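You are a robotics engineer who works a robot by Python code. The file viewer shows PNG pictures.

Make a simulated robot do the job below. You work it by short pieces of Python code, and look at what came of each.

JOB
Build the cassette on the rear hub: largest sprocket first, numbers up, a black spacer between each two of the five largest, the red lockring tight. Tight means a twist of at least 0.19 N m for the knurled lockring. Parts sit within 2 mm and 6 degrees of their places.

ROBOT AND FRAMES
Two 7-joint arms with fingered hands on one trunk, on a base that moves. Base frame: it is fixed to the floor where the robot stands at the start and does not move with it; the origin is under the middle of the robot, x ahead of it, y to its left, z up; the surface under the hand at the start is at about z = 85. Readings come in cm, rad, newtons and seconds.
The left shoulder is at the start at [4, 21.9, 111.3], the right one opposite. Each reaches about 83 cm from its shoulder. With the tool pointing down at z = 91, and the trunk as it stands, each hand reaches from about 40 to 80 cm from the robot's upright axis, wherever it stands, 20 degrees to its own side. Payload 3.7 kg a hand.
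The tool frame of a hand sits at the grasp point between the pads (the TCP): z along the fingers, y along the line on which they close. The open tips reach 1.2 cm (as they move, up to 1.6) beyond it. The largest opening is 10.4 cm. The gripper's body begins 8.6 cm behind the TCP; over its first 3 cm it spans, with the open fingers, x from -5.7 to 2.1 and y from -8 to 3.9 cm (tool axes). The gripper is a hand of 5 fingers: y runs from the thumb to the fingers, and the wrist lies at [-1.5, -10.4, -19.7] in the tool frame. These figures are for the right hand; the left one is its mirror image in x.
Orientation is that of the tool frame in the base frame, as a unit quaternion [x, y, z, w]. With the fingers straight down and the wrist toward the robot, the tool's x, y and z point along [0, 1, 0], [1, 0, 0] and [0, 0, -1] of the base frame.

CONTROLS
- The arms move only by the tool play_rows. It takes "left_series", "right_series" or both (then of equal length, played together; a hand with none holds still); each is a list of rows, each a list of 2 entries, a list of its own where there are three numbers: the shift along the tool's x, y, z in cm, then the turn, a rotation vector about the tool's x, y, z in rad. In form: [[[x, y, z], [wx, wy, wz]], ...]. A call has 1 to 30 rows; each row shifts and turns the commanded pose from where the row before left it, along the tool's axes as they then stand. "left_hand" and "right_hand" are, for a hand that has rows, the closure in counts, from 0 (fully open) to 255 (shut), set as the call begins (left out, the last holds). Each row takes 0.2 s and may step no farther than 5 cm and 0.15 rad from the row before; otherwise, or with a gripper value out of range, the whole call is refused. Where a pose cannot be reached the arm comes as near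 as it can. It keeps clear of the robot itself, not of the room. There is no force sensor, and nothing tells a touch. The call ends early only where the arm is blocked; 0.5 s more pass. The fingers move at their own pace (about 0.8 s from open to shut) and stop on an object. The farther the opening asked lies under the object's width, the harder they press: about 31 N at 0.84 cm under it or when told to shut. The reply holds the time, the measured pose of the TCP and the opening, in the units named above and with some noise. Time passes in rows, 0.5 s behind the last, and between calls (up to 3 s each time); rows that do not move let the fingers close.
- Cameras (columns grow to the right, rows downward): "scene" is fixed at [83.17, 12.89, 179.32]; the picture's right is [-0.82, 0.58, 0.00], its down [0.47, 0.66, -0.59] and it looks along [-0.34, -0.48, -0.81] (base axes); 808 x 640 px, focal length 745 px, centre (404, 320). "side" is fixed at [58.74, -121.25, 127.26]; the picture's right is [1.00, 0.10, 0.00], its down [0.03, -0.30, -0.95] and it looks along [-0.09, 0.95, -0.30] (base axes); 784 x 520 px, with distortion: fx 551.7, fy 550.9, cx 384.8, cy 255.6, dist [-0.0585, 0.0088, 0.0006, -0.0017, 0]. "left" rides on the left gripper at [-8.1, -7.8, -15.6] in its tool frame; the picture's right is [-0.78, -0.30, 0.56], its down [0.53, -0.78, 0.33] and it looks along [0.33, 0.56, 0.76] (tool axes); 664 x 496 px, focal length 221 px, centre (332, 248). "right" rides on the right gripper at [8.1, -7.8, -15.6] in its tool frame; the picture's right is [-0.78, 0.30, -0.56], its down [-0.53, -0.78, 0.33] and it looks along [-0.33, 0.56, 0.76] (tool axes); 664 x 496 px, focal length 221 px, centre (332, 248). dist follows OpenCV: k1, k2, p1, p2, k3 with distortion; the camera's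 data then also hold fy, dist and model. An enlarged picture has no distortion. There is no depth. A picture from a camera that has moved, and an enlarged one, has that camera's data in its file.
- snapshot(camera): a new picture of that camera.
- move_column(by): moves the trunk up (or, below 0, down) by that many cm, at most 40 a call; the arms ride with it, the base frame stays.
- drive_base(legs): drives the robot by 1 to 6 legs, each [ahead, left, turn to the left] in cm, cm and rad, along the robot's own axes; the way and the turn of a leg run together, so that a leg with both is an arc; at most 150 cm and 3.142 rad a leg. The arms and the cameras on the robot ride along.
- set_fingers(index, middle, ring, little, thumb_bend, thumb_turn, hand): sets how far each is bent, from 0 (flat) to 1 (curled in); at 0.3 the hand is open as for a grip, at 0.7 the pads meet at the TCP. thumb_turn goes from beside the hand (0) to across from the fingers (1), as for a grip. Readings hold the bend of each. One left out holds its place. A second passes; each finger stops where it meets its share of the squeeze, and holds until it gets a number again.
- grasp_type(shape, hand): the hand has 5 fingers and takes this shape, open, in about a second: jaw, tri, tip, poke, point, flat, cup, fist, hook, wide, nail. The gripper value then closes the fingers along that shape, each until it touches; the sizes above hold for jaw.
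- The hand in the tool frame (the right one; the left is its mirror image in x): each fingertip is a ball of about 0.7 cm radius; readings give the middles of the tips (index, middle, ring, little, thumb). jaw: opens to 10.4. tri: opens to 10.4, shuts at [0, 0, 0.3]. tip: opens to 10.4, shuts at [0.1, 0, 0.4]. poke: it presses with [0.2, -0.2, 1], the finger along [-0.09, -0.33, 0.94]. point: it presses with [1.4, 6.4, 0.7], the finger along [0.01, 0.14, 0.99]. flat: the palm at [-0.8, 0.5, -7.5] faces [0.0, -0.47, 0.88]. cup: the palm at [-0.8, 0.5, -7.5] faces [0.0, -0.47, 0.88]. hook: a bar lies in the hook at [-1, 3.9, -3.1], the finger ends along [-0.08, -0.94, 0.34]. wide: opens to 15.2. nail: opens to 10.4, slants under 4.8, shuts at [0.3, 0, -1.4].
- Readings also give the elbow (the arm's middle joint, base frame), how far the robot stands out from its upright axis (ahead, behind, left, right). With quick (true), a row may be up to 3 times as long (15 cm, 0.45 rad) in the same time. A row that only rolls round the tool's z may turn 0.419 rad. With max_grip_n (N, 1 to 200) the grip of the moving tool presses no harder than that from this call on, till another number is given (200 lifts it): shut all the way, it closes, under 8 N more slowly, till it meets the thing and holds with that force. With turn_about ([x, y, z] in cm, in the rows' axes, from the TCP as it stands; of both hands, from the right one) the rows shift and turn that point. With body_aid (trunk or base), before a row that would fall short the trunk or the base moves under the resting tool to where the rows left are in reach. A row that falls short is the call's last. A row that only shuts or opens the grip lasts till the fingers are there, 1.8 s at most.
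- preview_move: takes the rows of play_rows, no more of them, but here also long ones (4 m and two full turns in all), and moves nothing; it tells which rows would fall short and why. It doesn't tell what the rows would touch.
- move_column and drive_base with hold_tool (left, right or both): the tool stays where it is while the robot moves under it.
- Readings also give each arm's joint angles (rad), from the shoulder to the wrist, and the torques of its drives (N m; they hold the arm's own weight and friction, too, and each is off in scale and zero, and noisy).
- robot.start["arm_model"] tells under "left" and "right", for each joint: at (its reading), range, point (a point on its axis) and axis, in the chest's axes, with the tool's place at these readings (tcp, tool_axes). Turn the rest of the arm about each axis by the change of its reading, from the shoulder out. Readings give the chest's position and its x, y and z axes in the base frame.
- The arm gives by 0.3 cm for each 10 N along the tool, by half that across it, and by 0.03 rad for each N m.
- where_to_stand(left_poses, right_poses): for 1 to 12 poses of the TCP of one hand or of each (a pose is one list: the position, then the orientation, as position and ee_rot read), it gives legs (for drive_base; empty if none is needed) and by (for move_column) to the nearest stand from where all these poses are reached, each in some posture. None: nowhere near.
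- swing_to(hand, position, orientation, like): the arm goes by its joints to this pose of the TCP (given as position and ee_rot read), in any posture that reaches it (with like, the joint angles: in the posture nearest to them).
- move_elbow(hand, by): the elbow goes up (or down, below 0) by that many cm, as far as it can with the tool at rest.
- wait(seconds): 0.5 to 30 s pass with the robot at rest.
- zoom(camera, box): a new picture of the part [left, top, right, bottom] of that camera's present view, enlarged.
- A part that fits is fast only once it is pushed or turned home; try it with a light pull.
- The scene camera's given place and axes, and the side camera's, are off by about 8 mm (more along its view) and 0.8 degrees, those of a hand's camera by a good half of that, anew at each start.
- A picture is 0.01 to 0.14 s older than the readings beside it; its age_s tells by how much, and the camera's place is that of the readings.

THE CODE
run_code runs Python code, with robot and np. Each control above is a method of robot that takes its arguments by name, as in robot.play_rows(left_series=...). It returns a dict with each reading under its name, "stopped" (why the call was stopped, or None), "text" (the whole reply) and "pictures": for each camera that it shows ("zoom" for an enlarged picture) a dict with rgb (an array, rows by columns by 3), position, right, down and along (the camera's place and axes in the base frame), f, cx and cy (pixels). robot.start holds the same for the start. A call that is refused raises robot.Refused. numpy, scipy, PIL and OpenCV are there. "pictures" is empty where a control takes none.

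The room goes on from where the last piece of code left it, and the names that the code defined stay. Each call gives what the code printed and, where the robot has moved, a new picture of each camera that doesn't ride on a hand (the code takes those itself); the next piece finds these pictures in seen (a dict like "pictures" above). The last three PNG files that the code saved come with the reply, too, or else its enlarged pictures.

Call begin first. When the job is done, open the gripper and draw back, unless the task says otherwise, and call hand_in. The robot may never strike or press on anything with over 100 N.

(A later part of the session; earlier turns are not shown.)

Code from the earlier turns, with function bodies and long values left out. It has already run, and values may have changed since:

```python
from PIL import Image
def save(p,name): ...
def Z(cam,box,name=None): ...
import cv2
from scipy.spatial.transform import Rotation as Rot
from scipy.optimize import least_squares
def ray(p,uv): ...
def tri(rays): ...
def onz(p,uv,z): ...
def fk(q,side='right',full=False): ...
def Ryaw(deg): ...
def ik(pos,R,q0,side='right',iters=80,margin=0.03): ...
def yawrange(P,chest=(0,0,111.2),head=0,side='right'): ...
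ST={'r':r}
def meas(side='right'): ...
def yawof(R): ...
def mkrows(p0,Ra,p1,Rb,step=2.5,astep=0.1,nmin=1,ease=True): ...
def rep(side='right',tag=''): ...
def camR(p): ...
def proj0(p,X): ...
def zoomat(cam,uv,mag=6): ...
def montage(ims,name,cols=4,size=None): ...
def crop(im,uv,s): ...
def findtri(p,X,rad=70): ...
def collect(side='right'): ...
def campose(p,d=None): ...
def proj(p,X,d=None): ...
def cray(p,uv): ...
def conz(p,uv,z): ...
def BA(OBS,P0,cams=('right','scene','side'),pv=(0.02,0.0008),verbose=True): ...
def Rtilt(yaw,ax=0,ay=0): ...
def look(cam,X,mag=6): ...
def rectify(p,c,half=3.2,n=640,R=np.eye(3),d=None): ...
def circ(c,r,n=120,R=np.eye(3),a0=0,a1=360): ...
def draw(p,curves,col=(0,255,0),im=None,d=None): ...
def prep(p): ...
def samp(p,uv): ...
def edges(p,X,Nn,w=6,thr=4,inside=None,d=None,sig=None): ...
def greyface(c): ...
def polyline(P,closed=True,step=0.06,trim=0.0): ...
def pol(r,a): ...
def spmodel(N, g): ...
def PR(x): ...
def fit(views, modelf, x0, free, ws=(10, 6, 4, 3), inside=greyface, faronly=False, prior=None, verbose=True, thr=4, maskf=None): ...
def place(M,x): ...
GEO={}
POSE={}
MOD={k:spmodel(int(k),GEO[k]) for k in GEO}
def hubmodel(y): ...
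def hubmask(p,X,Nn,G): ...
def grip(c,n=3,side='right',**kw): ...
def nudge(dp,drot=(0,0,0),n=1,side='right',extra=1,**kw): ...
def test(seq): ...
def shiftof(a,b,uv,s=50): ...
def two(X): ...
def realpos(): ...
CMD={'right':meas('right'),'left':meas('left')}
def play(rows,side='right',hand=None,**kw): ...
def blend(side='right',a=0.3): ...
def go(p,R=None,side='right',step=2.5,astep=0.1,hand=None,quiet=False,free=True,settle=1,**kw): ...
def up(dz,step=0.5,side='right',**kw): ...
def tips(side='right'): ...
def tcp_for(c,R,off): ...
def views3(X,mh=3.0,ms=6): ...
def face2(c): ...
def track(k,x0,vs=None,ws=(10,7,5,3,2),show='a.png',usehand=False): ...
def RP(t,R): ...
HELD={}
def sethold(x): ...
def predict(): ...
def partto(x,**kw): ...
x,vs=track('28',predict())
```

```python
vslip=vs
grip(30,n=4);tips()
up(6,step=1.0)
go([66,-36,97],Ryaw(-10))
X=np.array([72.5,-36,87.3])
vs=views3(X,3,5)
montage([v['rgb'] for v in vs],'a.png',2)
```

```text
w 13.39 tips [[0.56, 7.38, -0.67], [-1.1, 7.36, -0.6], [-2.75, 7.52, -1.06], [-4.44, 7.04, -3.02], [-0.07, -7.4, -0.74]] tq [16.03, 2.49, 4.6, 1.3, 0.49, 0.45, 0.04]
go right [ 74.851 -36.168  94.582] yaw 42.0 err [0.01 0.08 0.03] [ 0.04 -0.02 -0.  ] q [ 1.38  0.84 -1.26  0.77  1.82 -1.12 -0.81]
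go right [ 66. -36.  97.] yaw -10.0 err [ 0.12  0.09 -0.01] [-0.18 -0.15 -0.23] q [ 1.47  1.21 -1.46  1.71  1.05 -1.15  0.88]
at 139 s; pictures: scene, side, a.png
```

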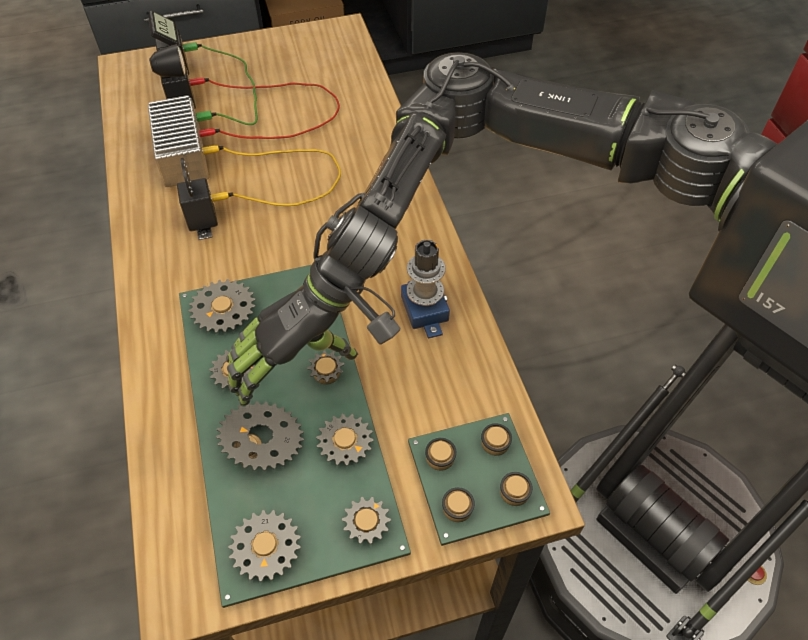

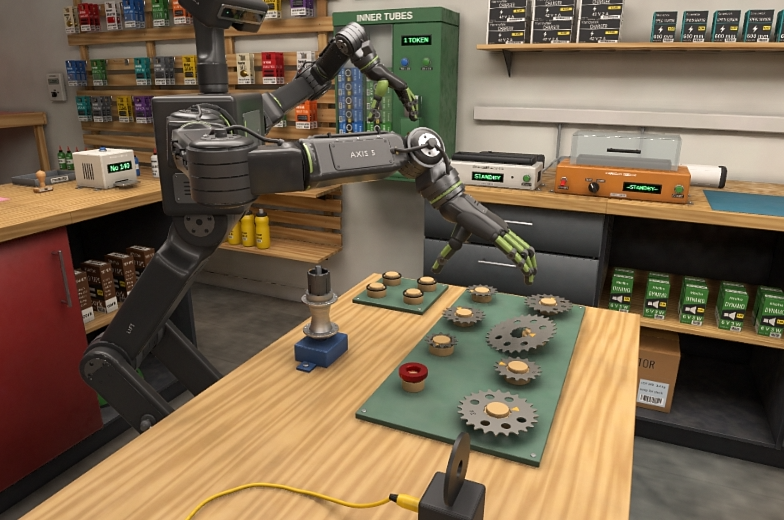

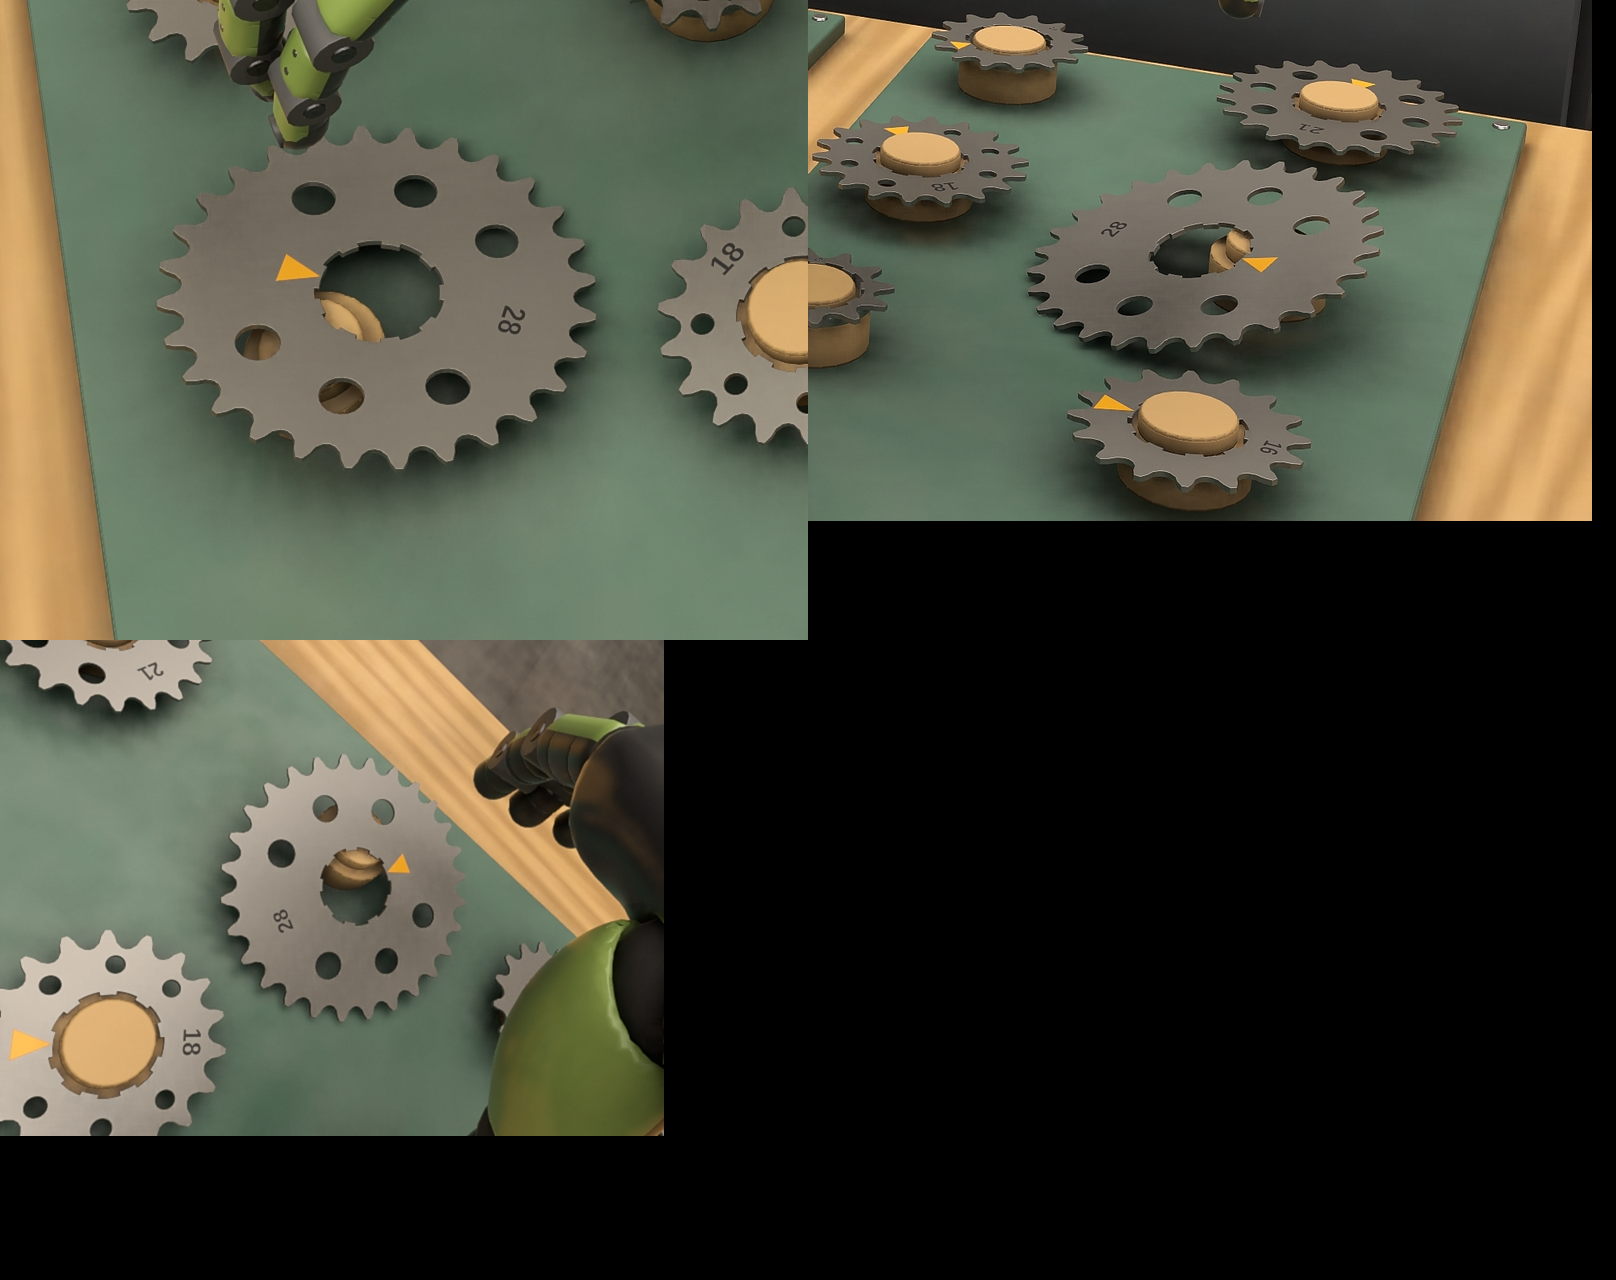

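```python
def posefromholes(k,obs,x0):
    # obs: list of (pic, hole index (angle deg in part frame), uv)
    g=GEO[k]
    def res(x):
        t,R=PR(x);return np.concatenate([proj(p,t+R@np.r_[pol(g['hR'],a)[0],0])[0]-uv for p,a,uv in obs])
    s=least_squares(res,x0);print(s.x,np.abs(s.fun).max());return s.x
ob=[(vs[0],a,uv) for a,uv in [(50,(257,342)),(95,(341,396)),(140,(448,387)),(230,(496,241)),(275,(415,191)),(320,(313,198))]]
ob+=[(vs[1],a,(u-808,v)) for a,(u,v) in [(50,(1311,225)),(95,(1264,196)),(140,(1184,198)),(230,(1092,274)),(275,(1134,305)),(320,(1219,305))]]
x28=posefromholes('28',ob,np.r_[72.5,-36,87.3,0,-15,-55])
x28,_=track('28',x28,vs,ws=(5,3,2),show=None)
t,R=PR(x28);print('normal',R[:,2],'tilt',np.degrees(np.arccos(R[2,2])),'lowest',circ(t,5.93,360,R)[:,2].min()-0.17)
# slip pose
ob=[(vslip[0],a,uv) for a,uv in [(95,(448,403)),(140,(576,390)),(230,(634,216)),(275,(537,157))]]+[(vslip[1],a,(u-808,v)) for a,(u,v) in [(95,(1234,275)),(140,(1178,240)),(230,(972,334)),(275,(1022,372))]]
xs=posefromholes('28',ob,x28)
# peg 16
def pegm(y):
    a=np.arange(0,360,6.);n=np.c_[pol(1,a),0*a];T=np.c_[pol(1,a+90),0*a]
    return np.array(y[:3])+n*y[3],n,T,0*a
pv=[look('scene',POSE['12'][:3]),look('side',POSE['12'][:3])]
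Image.fromarray(cv2.resize(crop(draw(pv[1],[circ(np.r_[POSE['12'][:2],z],r_,80) for z,r_ in[(88.2,1.4),(87.55,2.0),(85.8,2.0)]],(255,0,0)),proj(pv[1],POSE['12'][:3]-[0,0,.8])[0],130),None,fx=4,fy=4,interpolation=cv2.INTER_CUBIC)).save('a.png')
```

```text
[ 72.657 -36.874  87.896   3.223 -16.396 -48.908] 1.039184932403714
   fit [ 72.66  -36.869  87.878   3.429 -16.278 -48.948] ['scene n=611 inl=567 med=0.22', 'side n=611 inl=570 med=0.26']
   fit [ 72.754 -36.911  87.836   3.477 -16.413 -48.931] ['right n=627 inl=570 med=0.22']
normal [-0.28  -0.059  0.958] tilt 16.63487844133976 lowest 86.01087593533326
[ 72.987 -37.099  87.534   7.563  -6.696 -55.144] 69.69733757218171
at 139 s; pictures: a.png
```

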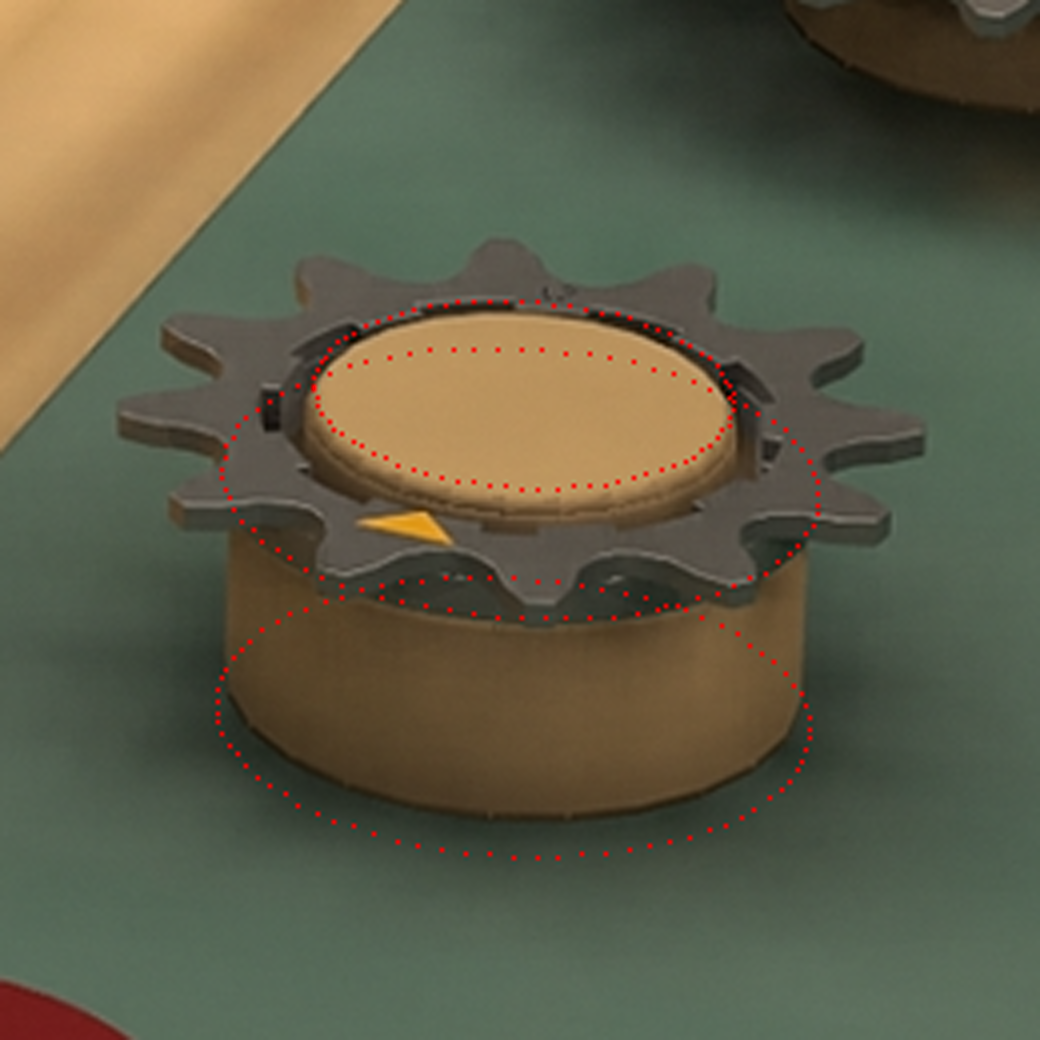

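```python
Rg=Ryaw(0)
grip(55,n=2)
go(tcp_for(POSE['24'][:3],Rg,(-0.25,0,-0.3))+[0,0,5],Rg)
up(-5,step=1.0);tips()
grip(72,n=2);tips()
def sidez(X,mag=6): return look('side',X,mag)
im0=sidez(POSE['24'][:3]+[0,0,1.5])
log=[]
for c in [82,88,94]:
    grip(c,n=2);tips()
    x,vs=track('24',POSE['24'],show=None,ws=(6,4,3,2))
im1=sidez(POSE['24'][:3]+[0,0,1.5])
montage([im0['rgb'],im1['rgb'],vs[0]['rgb'],vs[2]['rgb']],'a.png',2)
```

```text
go right [ 66.787 -59.653  92.426] yaw 0.0 err [-0.11 -0.12 -0.02] [-0.32  0.    0.4 ] q [ 1.27  1.24 -1.31  0.87  1.73 -0.87 -0.37]
go right [ 66.755 -59.688  87.421] yaw 0.1 err [ 0.04 -0.12 -0.04] [-0.15  0.08  0.2 ] q [ 1.14  1.2  -1.29  0.8   1.8  -0.78 -0.44]
   w 11.58 tips [[0.62, 6.57, -0.11], [-1.15, 6.77, 0.01], [-2.78, 6.68, -0.53], [-4.33, 6.41, -2.36], [-0.03, -6.67, -0.15]] tq [10.62, 5.4, 5.03, -0.09, 0.28, 0.75, 0.01]
   w 10.76 tips [[0.58, 6.09, 0.14], [-1.09, 6.1, 0.28], [-2.72, 6.3, -0.13], [-4.31, 5.91, -2.06], [0.03, -6.18, 0.2]] tq [11.0, 6.03, 4.71, 0.09, 0.19, 0.67, 0.06]
   w 9.68 tips [[0.62, 5.73, 0.29], [-1.09, 5.67, 0.4], [-2.76, 5.12, -0.03], [-4.28, 5.05, -1.61], [0.02, -5.67, 0.2]] tq [8.99, 6.0, 3.82, 0.24, 0.08, 0.26, 0.02]
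   fit [ 66.792 -59.944  87.717  -0.026   0.266   7.5  ] ['scene n=434 inl=395 med=0.18', 'side n=452 inl=392 med=0.24']
   fit [ 66.808 -60.065  87.694   0.013   0.189   7.639] ['right n=337 inl=297 med=0.19']
   w 9.92 tips [[0.6, 5.57, 0.34], [-1.07, 5.46, 0.4], [-2.67, 5.02, 0.03], [-4.26, 5.0, -1.54], [0.07, -5.78, 0.14]] tq [10.89, 5.58, 4.33, -0.01, 0.13, 0.51, -0.02]
   fit [ 66.663 -59.929  87.717   0.042  -0.199   7.161] ['scene n=428 inl=396 med=0.20', 'side n=457 inl=393 med=0.26']
   fit [ 66.658 -60.049  87.756  -0.066  -0.305   7.205] ['right n=338 inl=299 med=0.21']
   w 9.41 tips [[0.59, 5.6, 0.36], [-1.07, 5.46, 0.4], [-2.78, 4.98, 0.05], [-4.26, 5.0, -1.54], [0.07, -5.78, 0.14]] tq [9.9, 6.04, 4.25, 0.41, 0.16, 0.66, 0.05]
   fit [ 66.606 -59.94   87.721  -0.074   0.429   6.85 ] ['scene n=426 inl=385 med=0.23', 'side n=461 inl=403 med=0.24']
   fit [ 66.54  -60.007  87.697  -0.271   0.534   6.844] ['right n=326 inl=280 med=0.22']
at 149 s; pictures: scene, side, a.png
```

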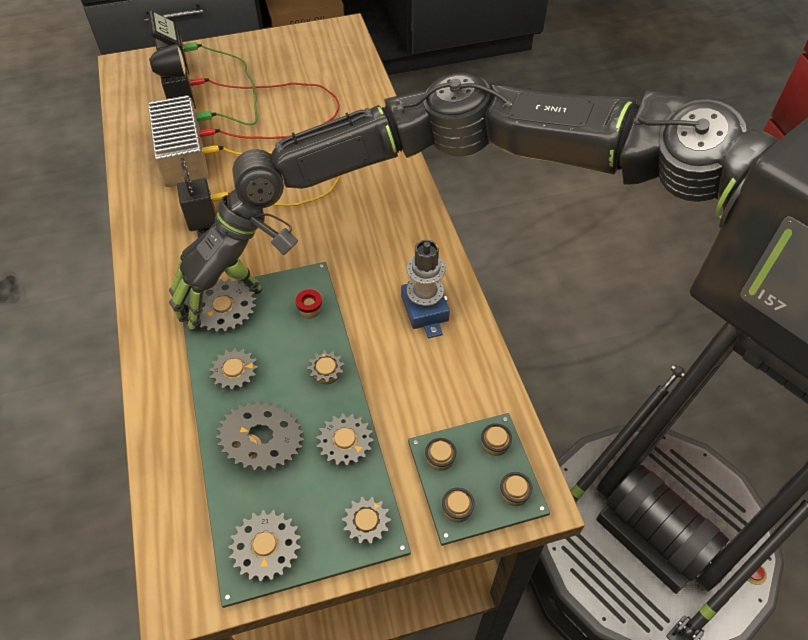

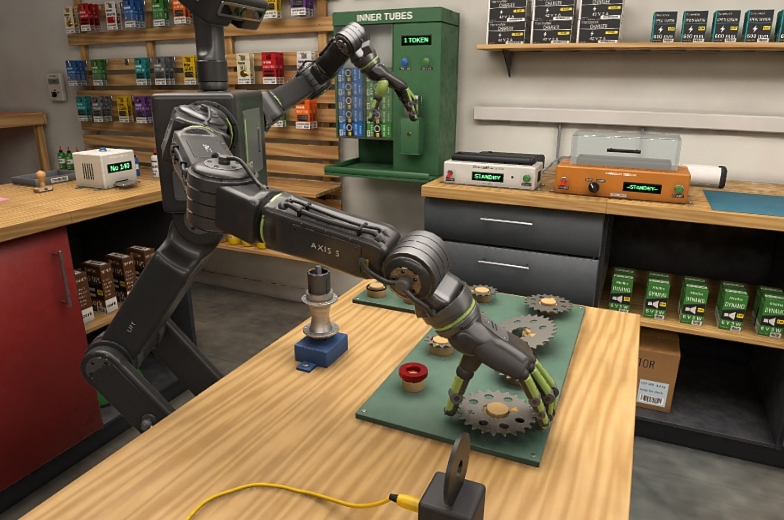

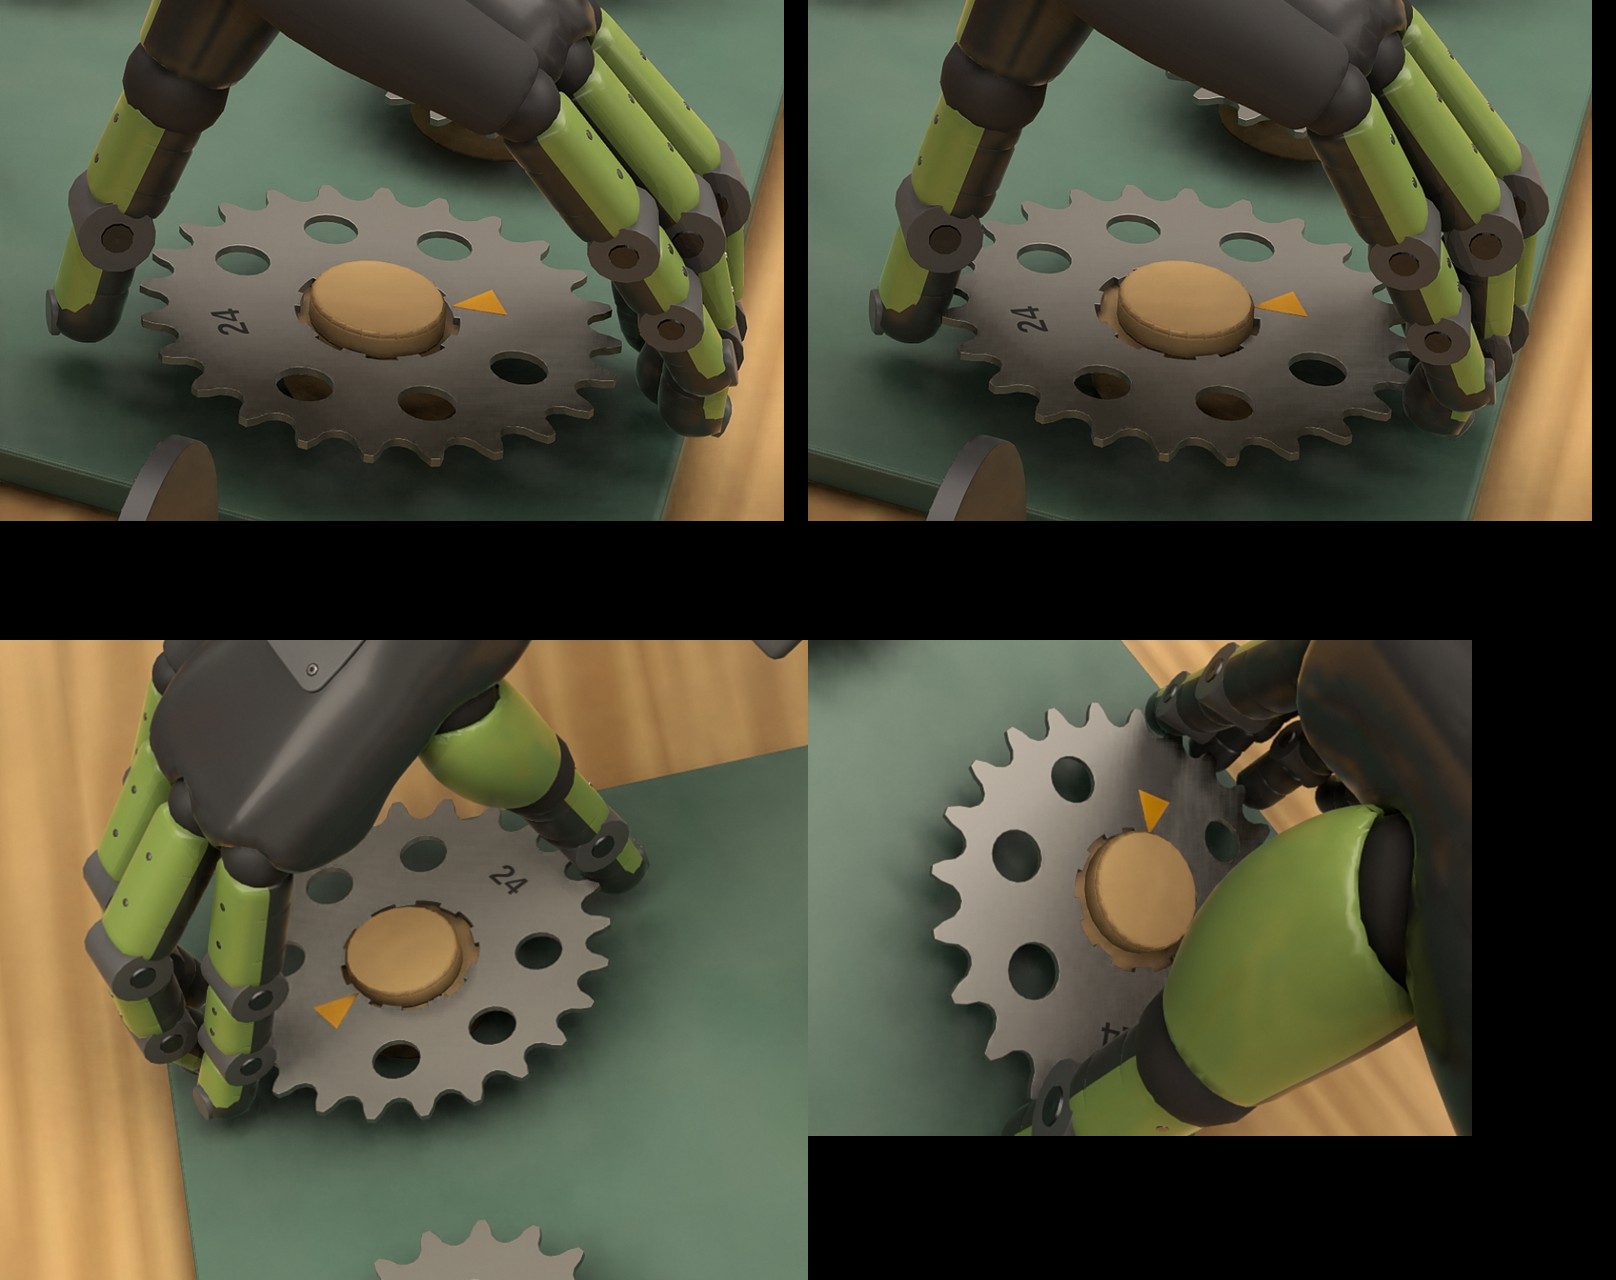

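```python
def tr2(k,x0,ws=(8,5,3,2),verbose=False):
    vs=[look('scene',x0[:3]),look('side',x0[:3])]
    return fit(vs,lambda x:place(MOD[k],x),x0,[0,1,2,3,4,5],ws=ws,inside=face2,verbose=verbose),vs
def wait(s): ST['r']=robot.wait(seconds=s)
sethold(x)
up(0.3,step=0.15,free=False)
x=predict()
for s in [0,0.5,1,2,4]:
    if s: wait(s)
    x,vs=tr2('24',x,verbose=True);tips()
montage([v['rgb'] for v in vs],'a.png',2)
```

```text
in hand [-0.216 -0.161 -0.312] normal [-0.001  0.007 -1.   ]
go right [ 66.765 -59.725  87.709] yaw 0.2 err [-0.05 -0.02  0.06] [-0.1  -0.11  0.14] q [ 1.15  1.2  -1.28  0.8   1.8  -0.78 -0.44]
   fit [ 66.608 -59.942  87.765  -0.945  -1.386   6.465] ['scene n=436 inl=407 med=0.20', 'side n=460 inl=394 med=0.25']
   w 10.09 tips [[0.59, 5.6, 0.36], [-1.07, 5.46, 0.4], [-2.78, 4.88, 0.0], [-4.26, 5.0, -1.54], [0.07, -5.78, 0.14]] tq [11.49, 5.34, 4.87, -0.23, 0.24, 0.64, -0.02]
   fit [ 66.637 -59.941  87.772  -0.773  -1.818   6.463] ['scene n=439 inl=399 med=0.19', 'side n=461 inl=410 med=0.22']
   w 9.38 tips [[0.58, 5.46, 0.39], [-1.07, 5.46, 0.4], [-2.78, 4.88, 0.0], [-4.26, 5.0, -1.54], [0.03, -5.62, 0.32]] tq [11.02, 5.78, 4.75, 0.01, 0.23, 0.64, 0.01]
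   fit [ 66.608 -59.946  87.763  -0.112  -1.872   6.321] ['scene n=440 inl=404 med=0.20', 'side n=457 inl=401 med=0.23']
   w 9.71 tips [[0.58, 5.46, 0.39], [-1.06, 5.34, 0.48], [-2.78, 4.88, 0.0], [-4.26, 5.0, -1.54], [0.03, -5.62, 0.32]] tq [10.99, 5.63, 4.46, -0.18, 0.11, 0.51, 0.01]
   fit [ 66.607 -59.952  87.779  -0.027  -2.375   5.969] ['scene n=438 inl=408 med=0.18', 'side n=466 inl=414 med=0.25']
   w 9.38 tips [[0.58, 5.46, 0.39], [-1.06, 5.31, 0.4], [-2.79, 4.85, 0.07], [-4.38, 4.97, -1.52], [0.03, -5.62, 0.32]] tq [10.76, 5.25, 4.4, -0.35, 0.16, 0.44, -0.01]
   fit [ 66.608 -59.955  87.77    0.301  -2.005   5.972] ['scene n=451 inl=420 med=0.22', 'side n=474 inl=417 med=0.27']
   w 9.18 tips [[0.61, 5.44, 0.33], [-1.15, 5.37, 0.38], [-2.82, 5.51, -0.01], [-4.38, 4.97, -1.52], [0.0, -5.81, 0.21]] tq [10.95, 6.08, 4.73, 0.22, 0.23, 0.63, 0.05]
at 158 s; pictures: scene, side, a.png
```

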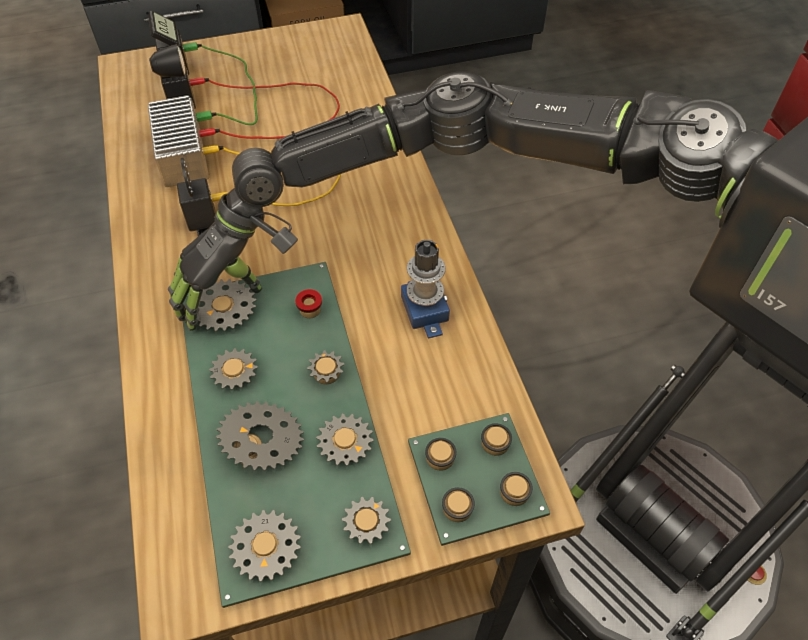

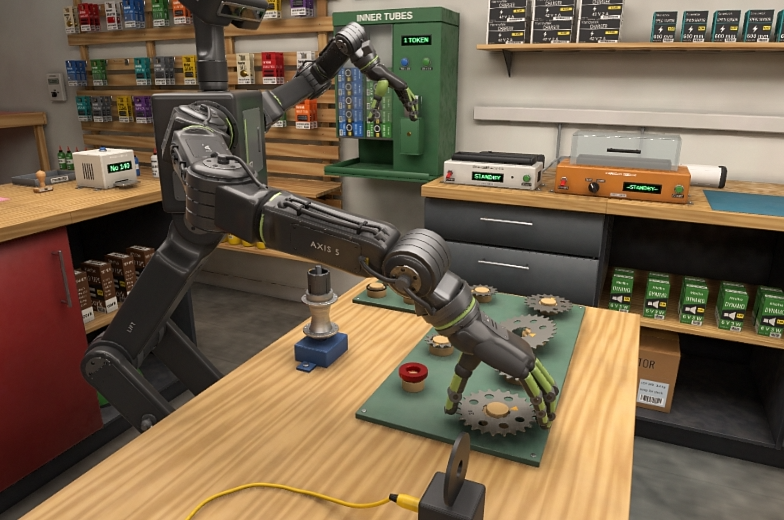

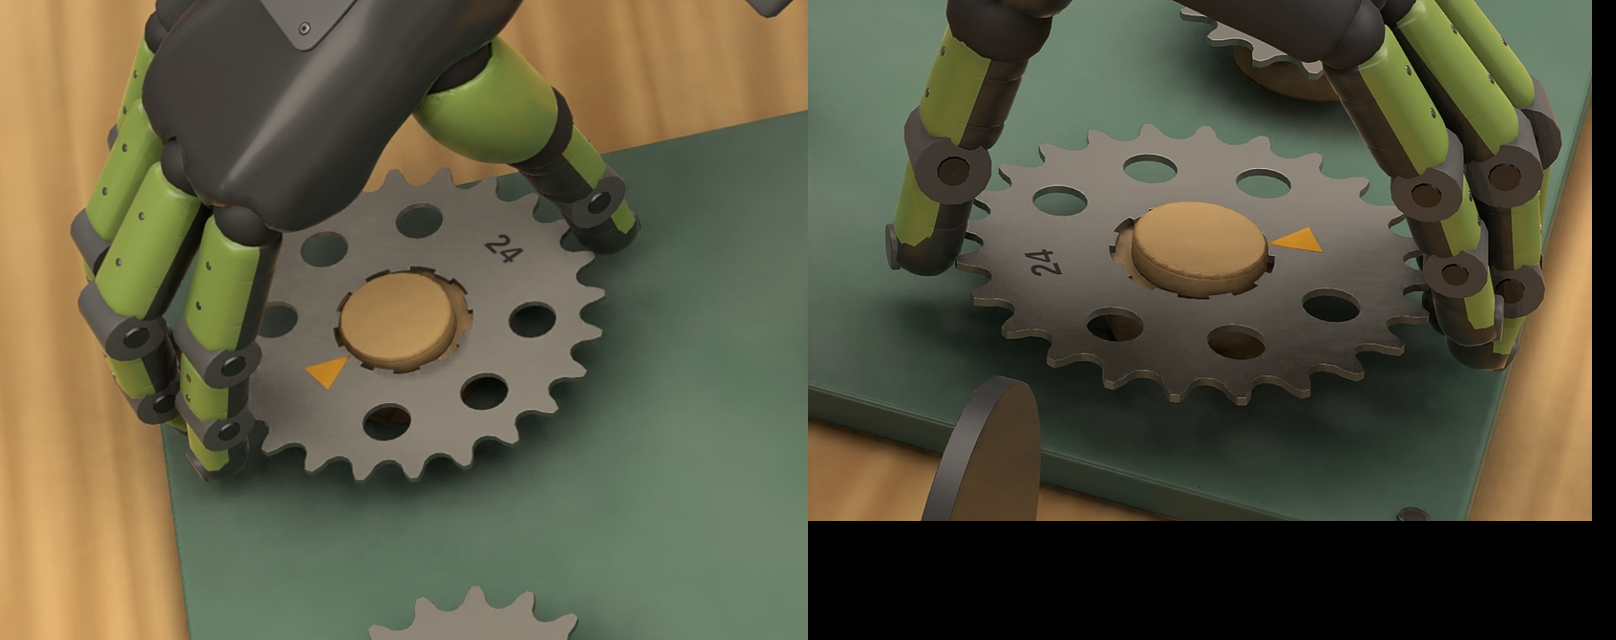

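```python
def series(n=6,k='24'):
    global x
    for i in range(n):
        wait(0.5);r=ST['r'];print('   ',r['right_width'],np.array(r['right_fingertips'])[:,1],r['right_bend'])
series(5)
def trial(k,c,gn,off=(-0.25,0,-0.3),yaw=0,copen=70,lift=0.3,R=None):
    global x
    grip(copen,n=2,max_grip_n=gn)
    x,_=tr2(k,np.r_[x[:2],POSE[k][2],0,0,x[5]])
    Rg=Ryaw(yaw) if R is None else R
    go(tcp_for(np.r_[POSE[k][:3]],Rg,off),Rg,quiet=True,step=0.5)
    grip(c,n=3);x,_=tr2(k,x);print('closed',c,gn,x);series(3)
    up(lift,step=0.15,free=False,quiet=True);x,_=tr2(k,x);print('lifted',x)
    series(3);x,vs=tr2(k,x);print('later ',x);return vs
vs=trial('24',88,200)
vs=trial('24',98,200)
```

```text
9.18 [ 5.44  5.37  5.3   4.97 -5.81] [0.34, 0.34, 0.35, 0.4, 0.35, 0.98]
    9.18 [ 5.44  5.37  5.29  4.97 -5.81] [0.34, 0.34, 0.36, 0.4, 0.35, 0.98]
    9.18 [ 5.44  5.37  5.06  4.97 -5.81] [0.34, 0.34, 0.36, 0.4, 0.35, 0.98]
    9.18 [ 5.44  5.37  5.02  4.97 -5.81] [0.34, 0.34, 0.37, 0.4, 0.35, 0.98]
    9.18 [ 5.44  5.37  4.9   4.97 -5.81] [0.34, 0.34, 0.38, 0.4, 0.35, 0.98]
closed 88 200 [ 66.688 -59.974  87.713   0.038   0.038   4.776]
    9.67 [ 5.65  5.54  5.15  5.16 -5.71] [0.31, 0.33, 0.37, 0.38, 0.33, 0.97]
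    9.93 [ 5.65  5.54  5.15  5.16 -5.88] [0.31, 0.33, 0.37, 0.38, 0.31, 0.97]
    9.65 [ 5.65  5.54  5.15  5.16 -5.88] [0.31, 0.33, 0.37, 0.38, 0.33, 0.97]
lifted [ 66.69  -60.073  87.732  -0.215  -0.64    4.993]
    9.66 [ 5.56  5.54  4.96  5.16 -5.88] [0.32, 0.33, 0.37, 0.38, 0.33, 0.97]
    9.62 [ 5.58  5.64  5.04  5.16 -5.8 ] [0.32, 0.33, 0.37, 0.38, 0.33, 0.97]
    9.95 [ 5.5   5.51  5.01  5.16 -5.8 ] [0.32, 0.33, 0.37, 0.38, 0.32, 0.97]
later  [ 66.696 -60.08   87.712   0.029   0.032   4.773]
closed 98 200 [ 66.728 -60.081  87.739  -0.548  -0.642   4.398]
    9.66 [ 5.61  5.43  5.13  5.15 -5.63] [0.32, 0.34, 0.36, 0.38, 0.33, 0.98]
    9.47 [ 5.66  5.43  5.15  5.15 -5.57] [0.33, 0.34, 0.36, 0.38, 0.33, 0.98]
    9.5 [ 5.65  5.43  5.06  5.15 -5.57] [0.33, 0.34, 0.36, 0.38, 0.1, 0.98]
lifted [ 66.66  -60.043  87.829  -3.167  -1.285   4.383]
    9.67 [ 5.63  5.42  5.16  5.15 -5.54] [0.32, 0.34, 0.37, 0.38, 0.32, 0.98]
    9.67 [ 5.46  5.42  4.97  5.15 -5.54] [0.32, 0.34, 0.37, 0.38, 0.32, 0.98]
    9.67 [ 5.46  5.42  4.97  5.15 -5.54] [0.32, 0.34, 0.37, 0.38, 0.32, 0.98]
later  [ 66.661 -60.048  87.811  -2.509  -1.698   4.49 ]
at 176 s; pictures: scene, side, 466_zoom.png, 470_zoom.png, 471_zoom.png
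```

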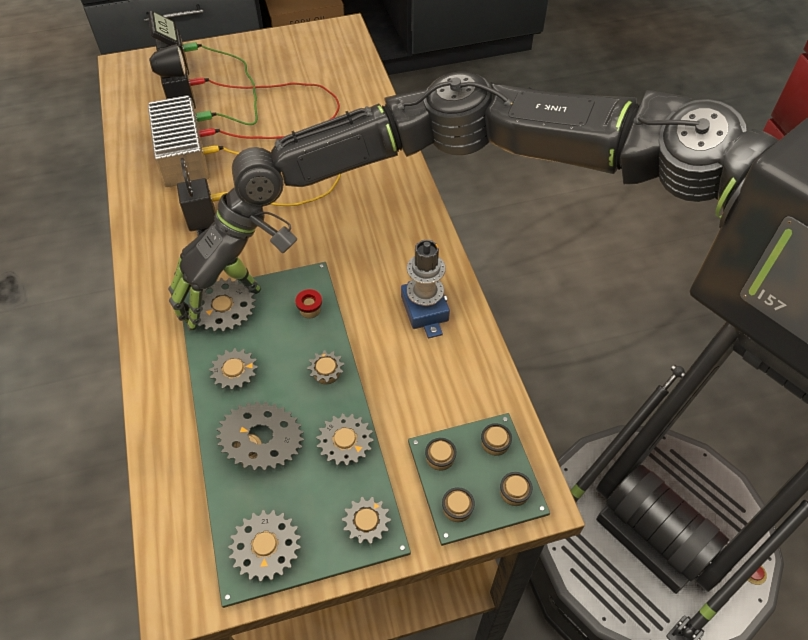

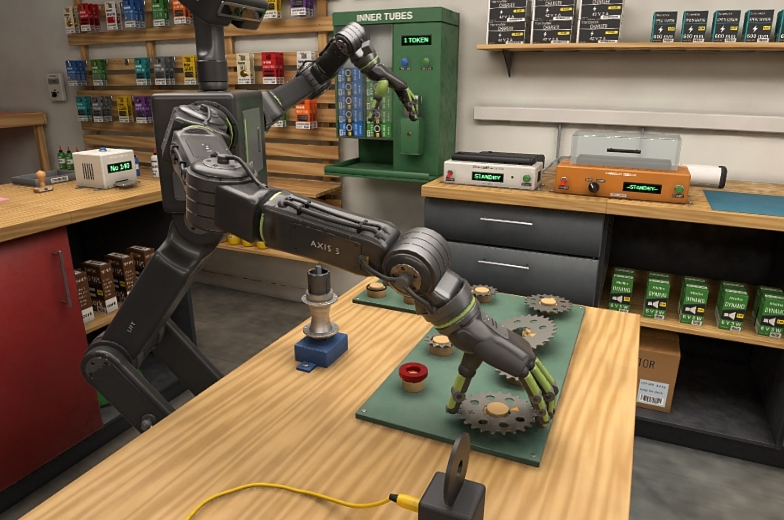

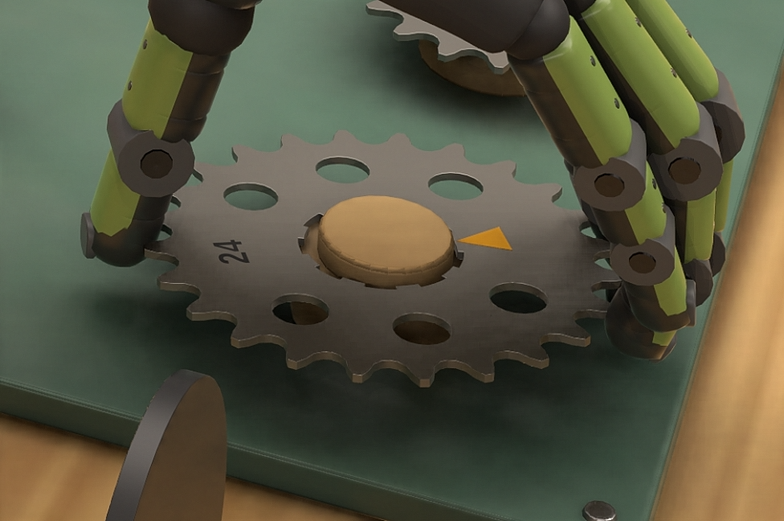

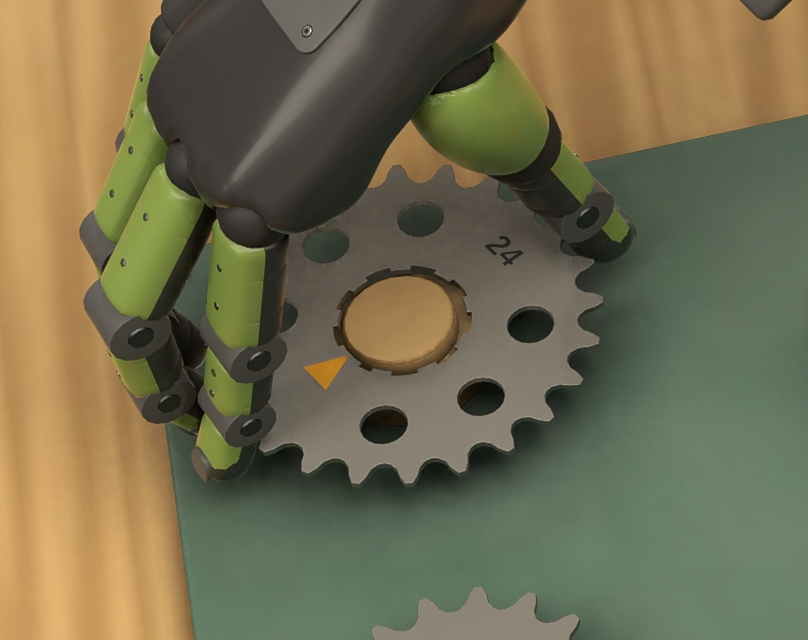

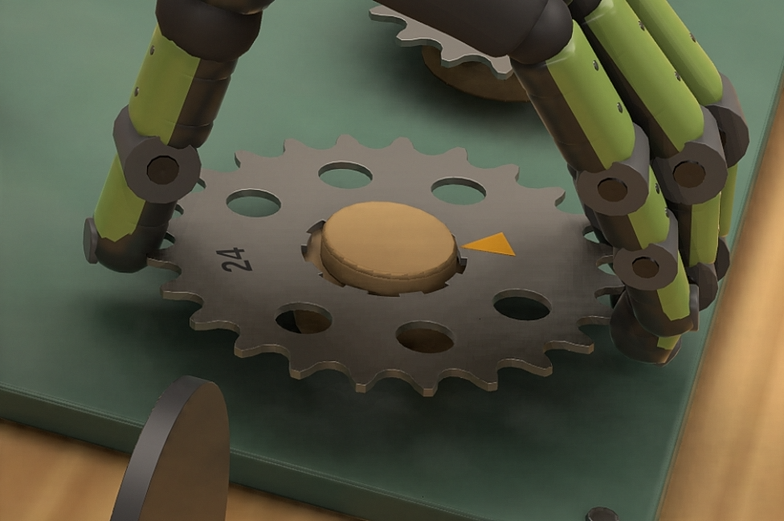

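```python
def sf(**kw):
    ST['r']=robot.set_fingers(hand='right',**kw);r=ST['r'];print('   sf',kw,r['right_width'],r['right_fingertips'],r['right_bend'],r['stopped'])
grip(62,n=2,max_grip_n=200)
Rg=Ryaw(0);go(tcp_for(POSE['24'][:3],Rg,(-0.15,0,-0.3)),Rg,step=0.5)
sf(index=0.25,middle=0.25,ring=0.1,little=0.1,thumb_bend=0.22,thumb_turn=0.97)
x,_=tr2('24',np.r_[x[:2],POSE['24'][2],0,0,x[5]]);print(x)
i0=sidez(POSE['24'][:3]+[0,0,1.5])
sf(index=0.42,middle=0.42,thumb_bend=0.42)
x,_=tr2('24',x);print('closed',x);series(3)
i1=sidez(POSE['24'][:3]+[0,0,1.5])
up(0.3,step=0.15,free=False,quiet=True);x,_=tr2('24',x);print('lifted',x)
series(4);x,vs=tr2('24',x);print('later',x)
montage([i0['rgb'],i1['rgb'],vs[0]['rgb'],vs[1]['rgb']],'a.png',2)
```

```text
go right [ 66.787 -59.753  87.426] yaw 0.0 err [-0.11  0.04  0.07] [ 0.    0.16 -0.16] q [ 1.14  1.2  -1.28  0.8   1.8  -0.78 -0.43]
   sf {'index': 0.25, 'middle': 0.25, 'ring': 0.1, 'little': 0.1, 'thumb_bend': 0.22, 'thumb_turn': 0.97} 11.7 [[0.72, 6.63, -0.01], [-1.16, 6.82, 0.26], [-2.96, 8.66, -1.31], [-4.89, 6.96, -2.78], [0.48, -6.57, -0.09]] [0.25, 0.25, 0.1, 0.12, 0.21, 0.94] None
[ 66.664 -60.046  87.712   0.042   0.041   4.283]
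   sf {'index': 0.42, 'middle': 0.42, 'thumb_bend': 0.42} 9.42 [[0.68, 5.08, 0.43], [-1.03, 3.79, 0.26], [-3.01, 8.73, -1.29], [-5.06, 7.04, -2.8], [0.69, -5.88, 0.01]] [0.36, 0.46, 0.1, 0.1, 0.38, 0.94] None
closed [ 66.518 -59.876  87.791  -3.461  -0.741   3.57 ]
    9.41 [ 5.2   3.87  8.73  7.04 -5.88] [0.36, 0.46, 0.1, 0.1, 0.38, 0.94]
    9.41 [ 5.2   3.87  8.73  7.04 -5.88] [0.36, 0.46, 0.1, 0.1, 0.38, 0.94]
    9.41 [ 5.2   3.87  8.73  7.04 -5.88] [0.36, 0.46, 0.1, 0.1, 0.38, 0.94]
lifted [ 66.443 -59.836  87.859  -5.963   0.446   4.383]
    9.41 [ 5.2   3.87  8.73  7.04 -5.79] [0.36, 0.46, 0.1, 0.1, 0.38, 0.95]
    9.41 [ 5.2   3.87  8.73  7.04 -5.79] [0.36, 0.46, 0.1, 0.1, 0.38, 0.95]
    9.41 [ 5.2   3.87  8.73  7.04 -5.79] [0.36, 0.46, 0.1, 0.1, 0.38, 0.95]
    9.41 [ 5.2   3.87  8.73  7.04 -5.79] [0.36, 0.46, 0.1, 0.1, 0.38, 0.95]
later [ 66.453 -59.86   87.918  -7.142   0.229   4.338]
at 190 s; pictures: scene, side, a.png
```

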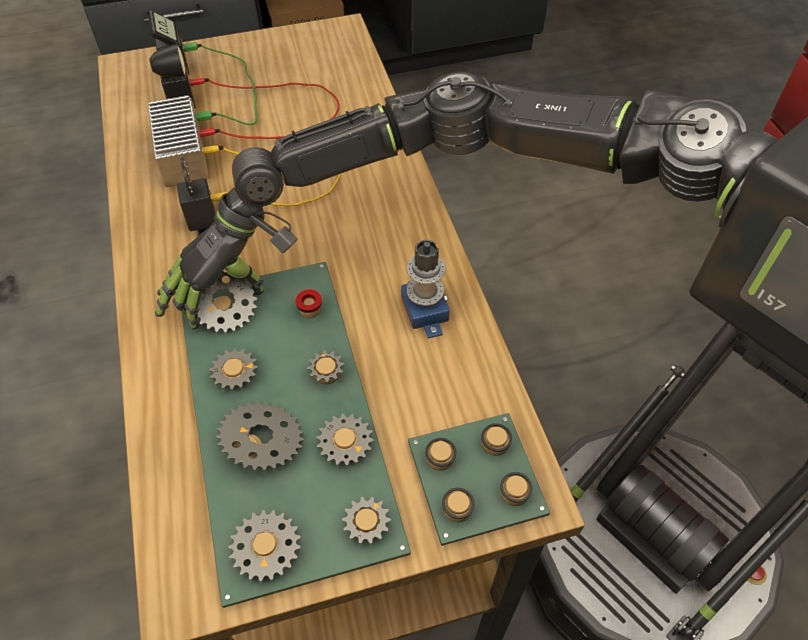

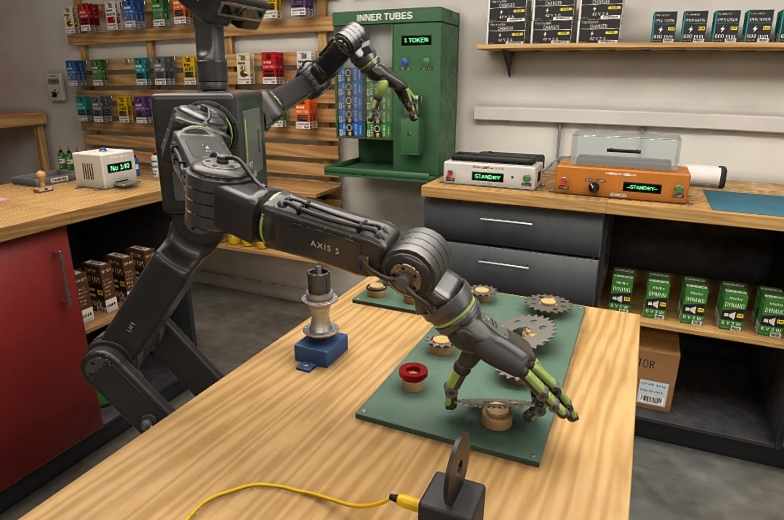

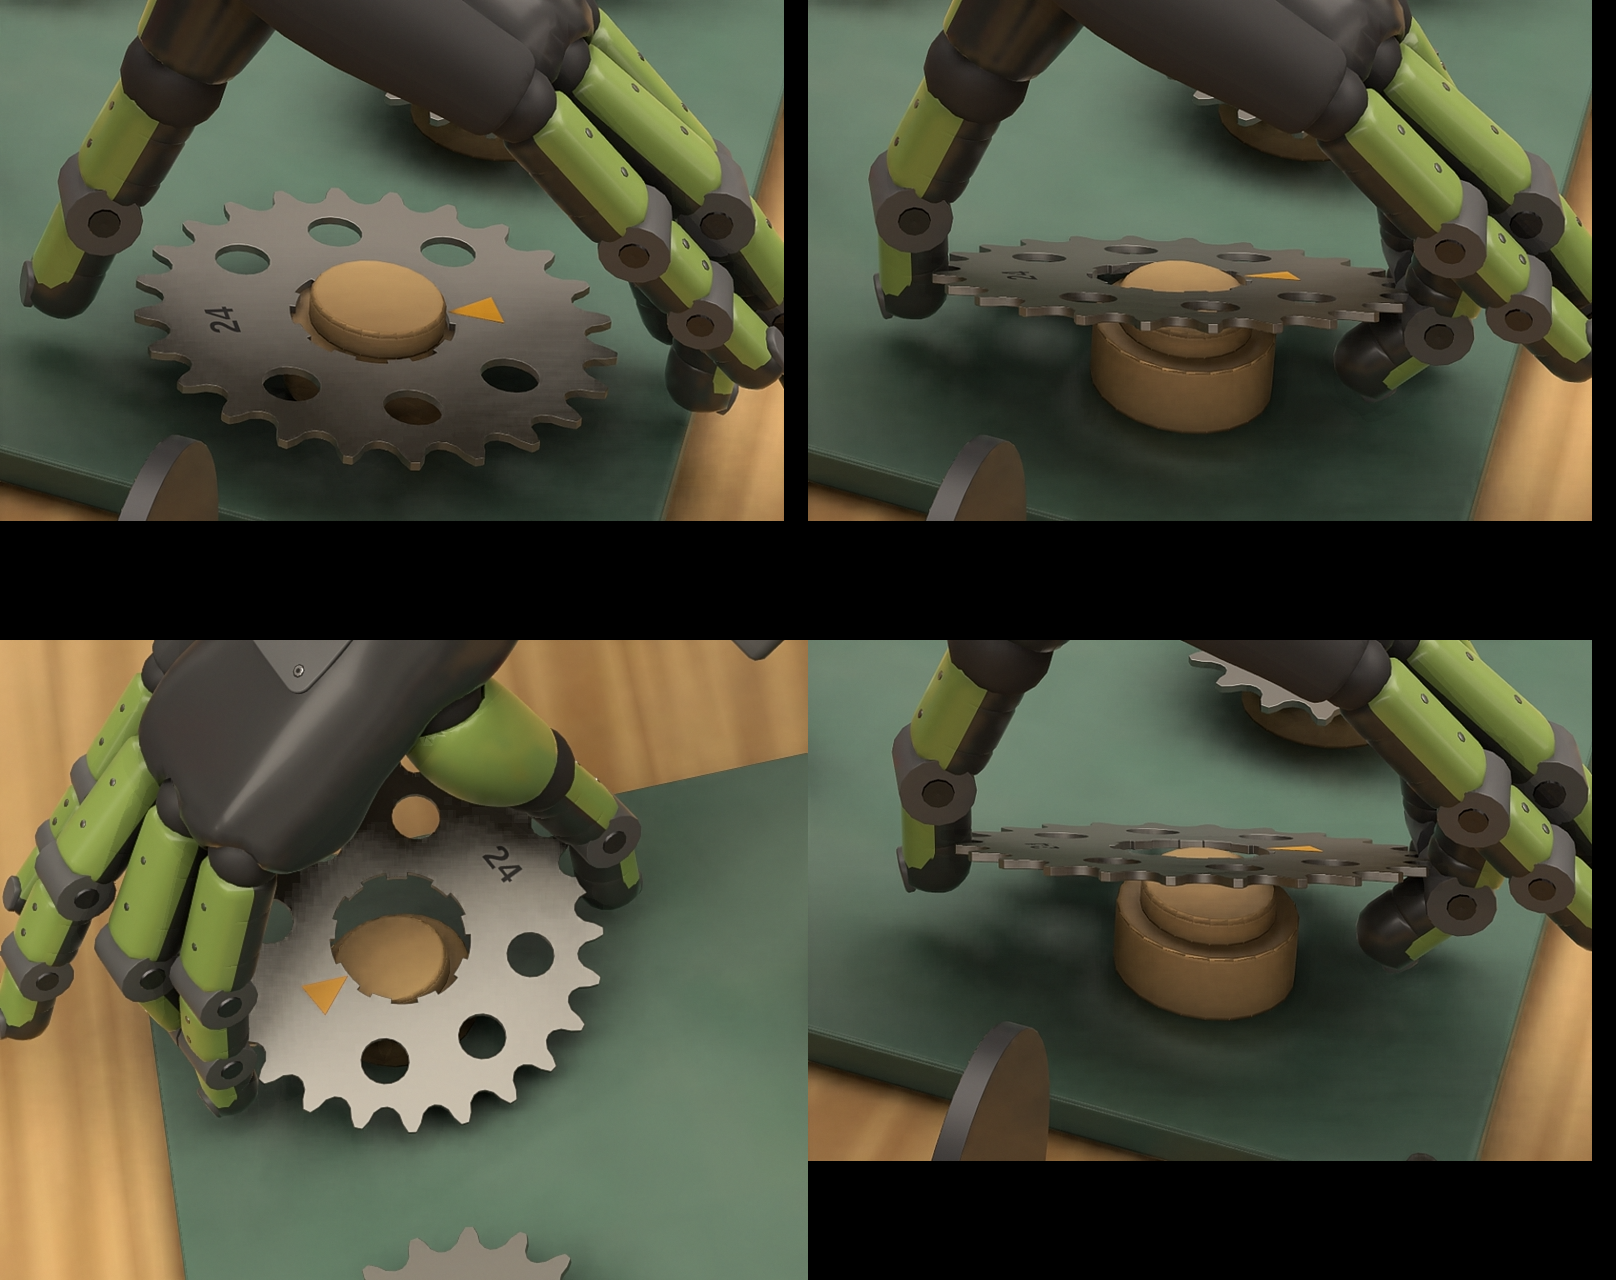

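```python
ob=[(vs[0],a,(u,v-640)) for a,(u,v) in [(50,(384,1060)),(95,(482,1036)),(140,(530,954)),(230,(416,816))]]+[(vs[1],a,(u-808,v-640)) for a,(u,v) in [(320,(1331,862)),(275,(1228,868)),(230,(1108,860))]]
x=posefromholes('24',ob,np.r_[66.5,-60,88.2,-18,0,4])
x,vs=tr2('24',x,ws=(5,3,2),verbose=True)
p,R=meas();print('tips world',np.array(ST['r']['right_fingertips'])@R.T+p)
```

```text
[ 66.353 -59.773  88.883 -25.764  -1.503   3.679] 3.235551975872113
   fit [ 66.38  -59.764  88.848 -26.196  -1.566   4.529] ['scene n=374 inl=340 med=0.16', 'side n=443 inl=372 med=0.29']
tips world [[ 72.031 -58.945  87.435]
 [ 70.697 -60.671  87.659]
 [ 75.555 -62.725  89.135]
 [ 73.864 -64.77   90.65 ]
 [ 61.042 -59.064  87.886]]
at 190 s; pictures: 496_zoom.png, 497_zoom.png
```

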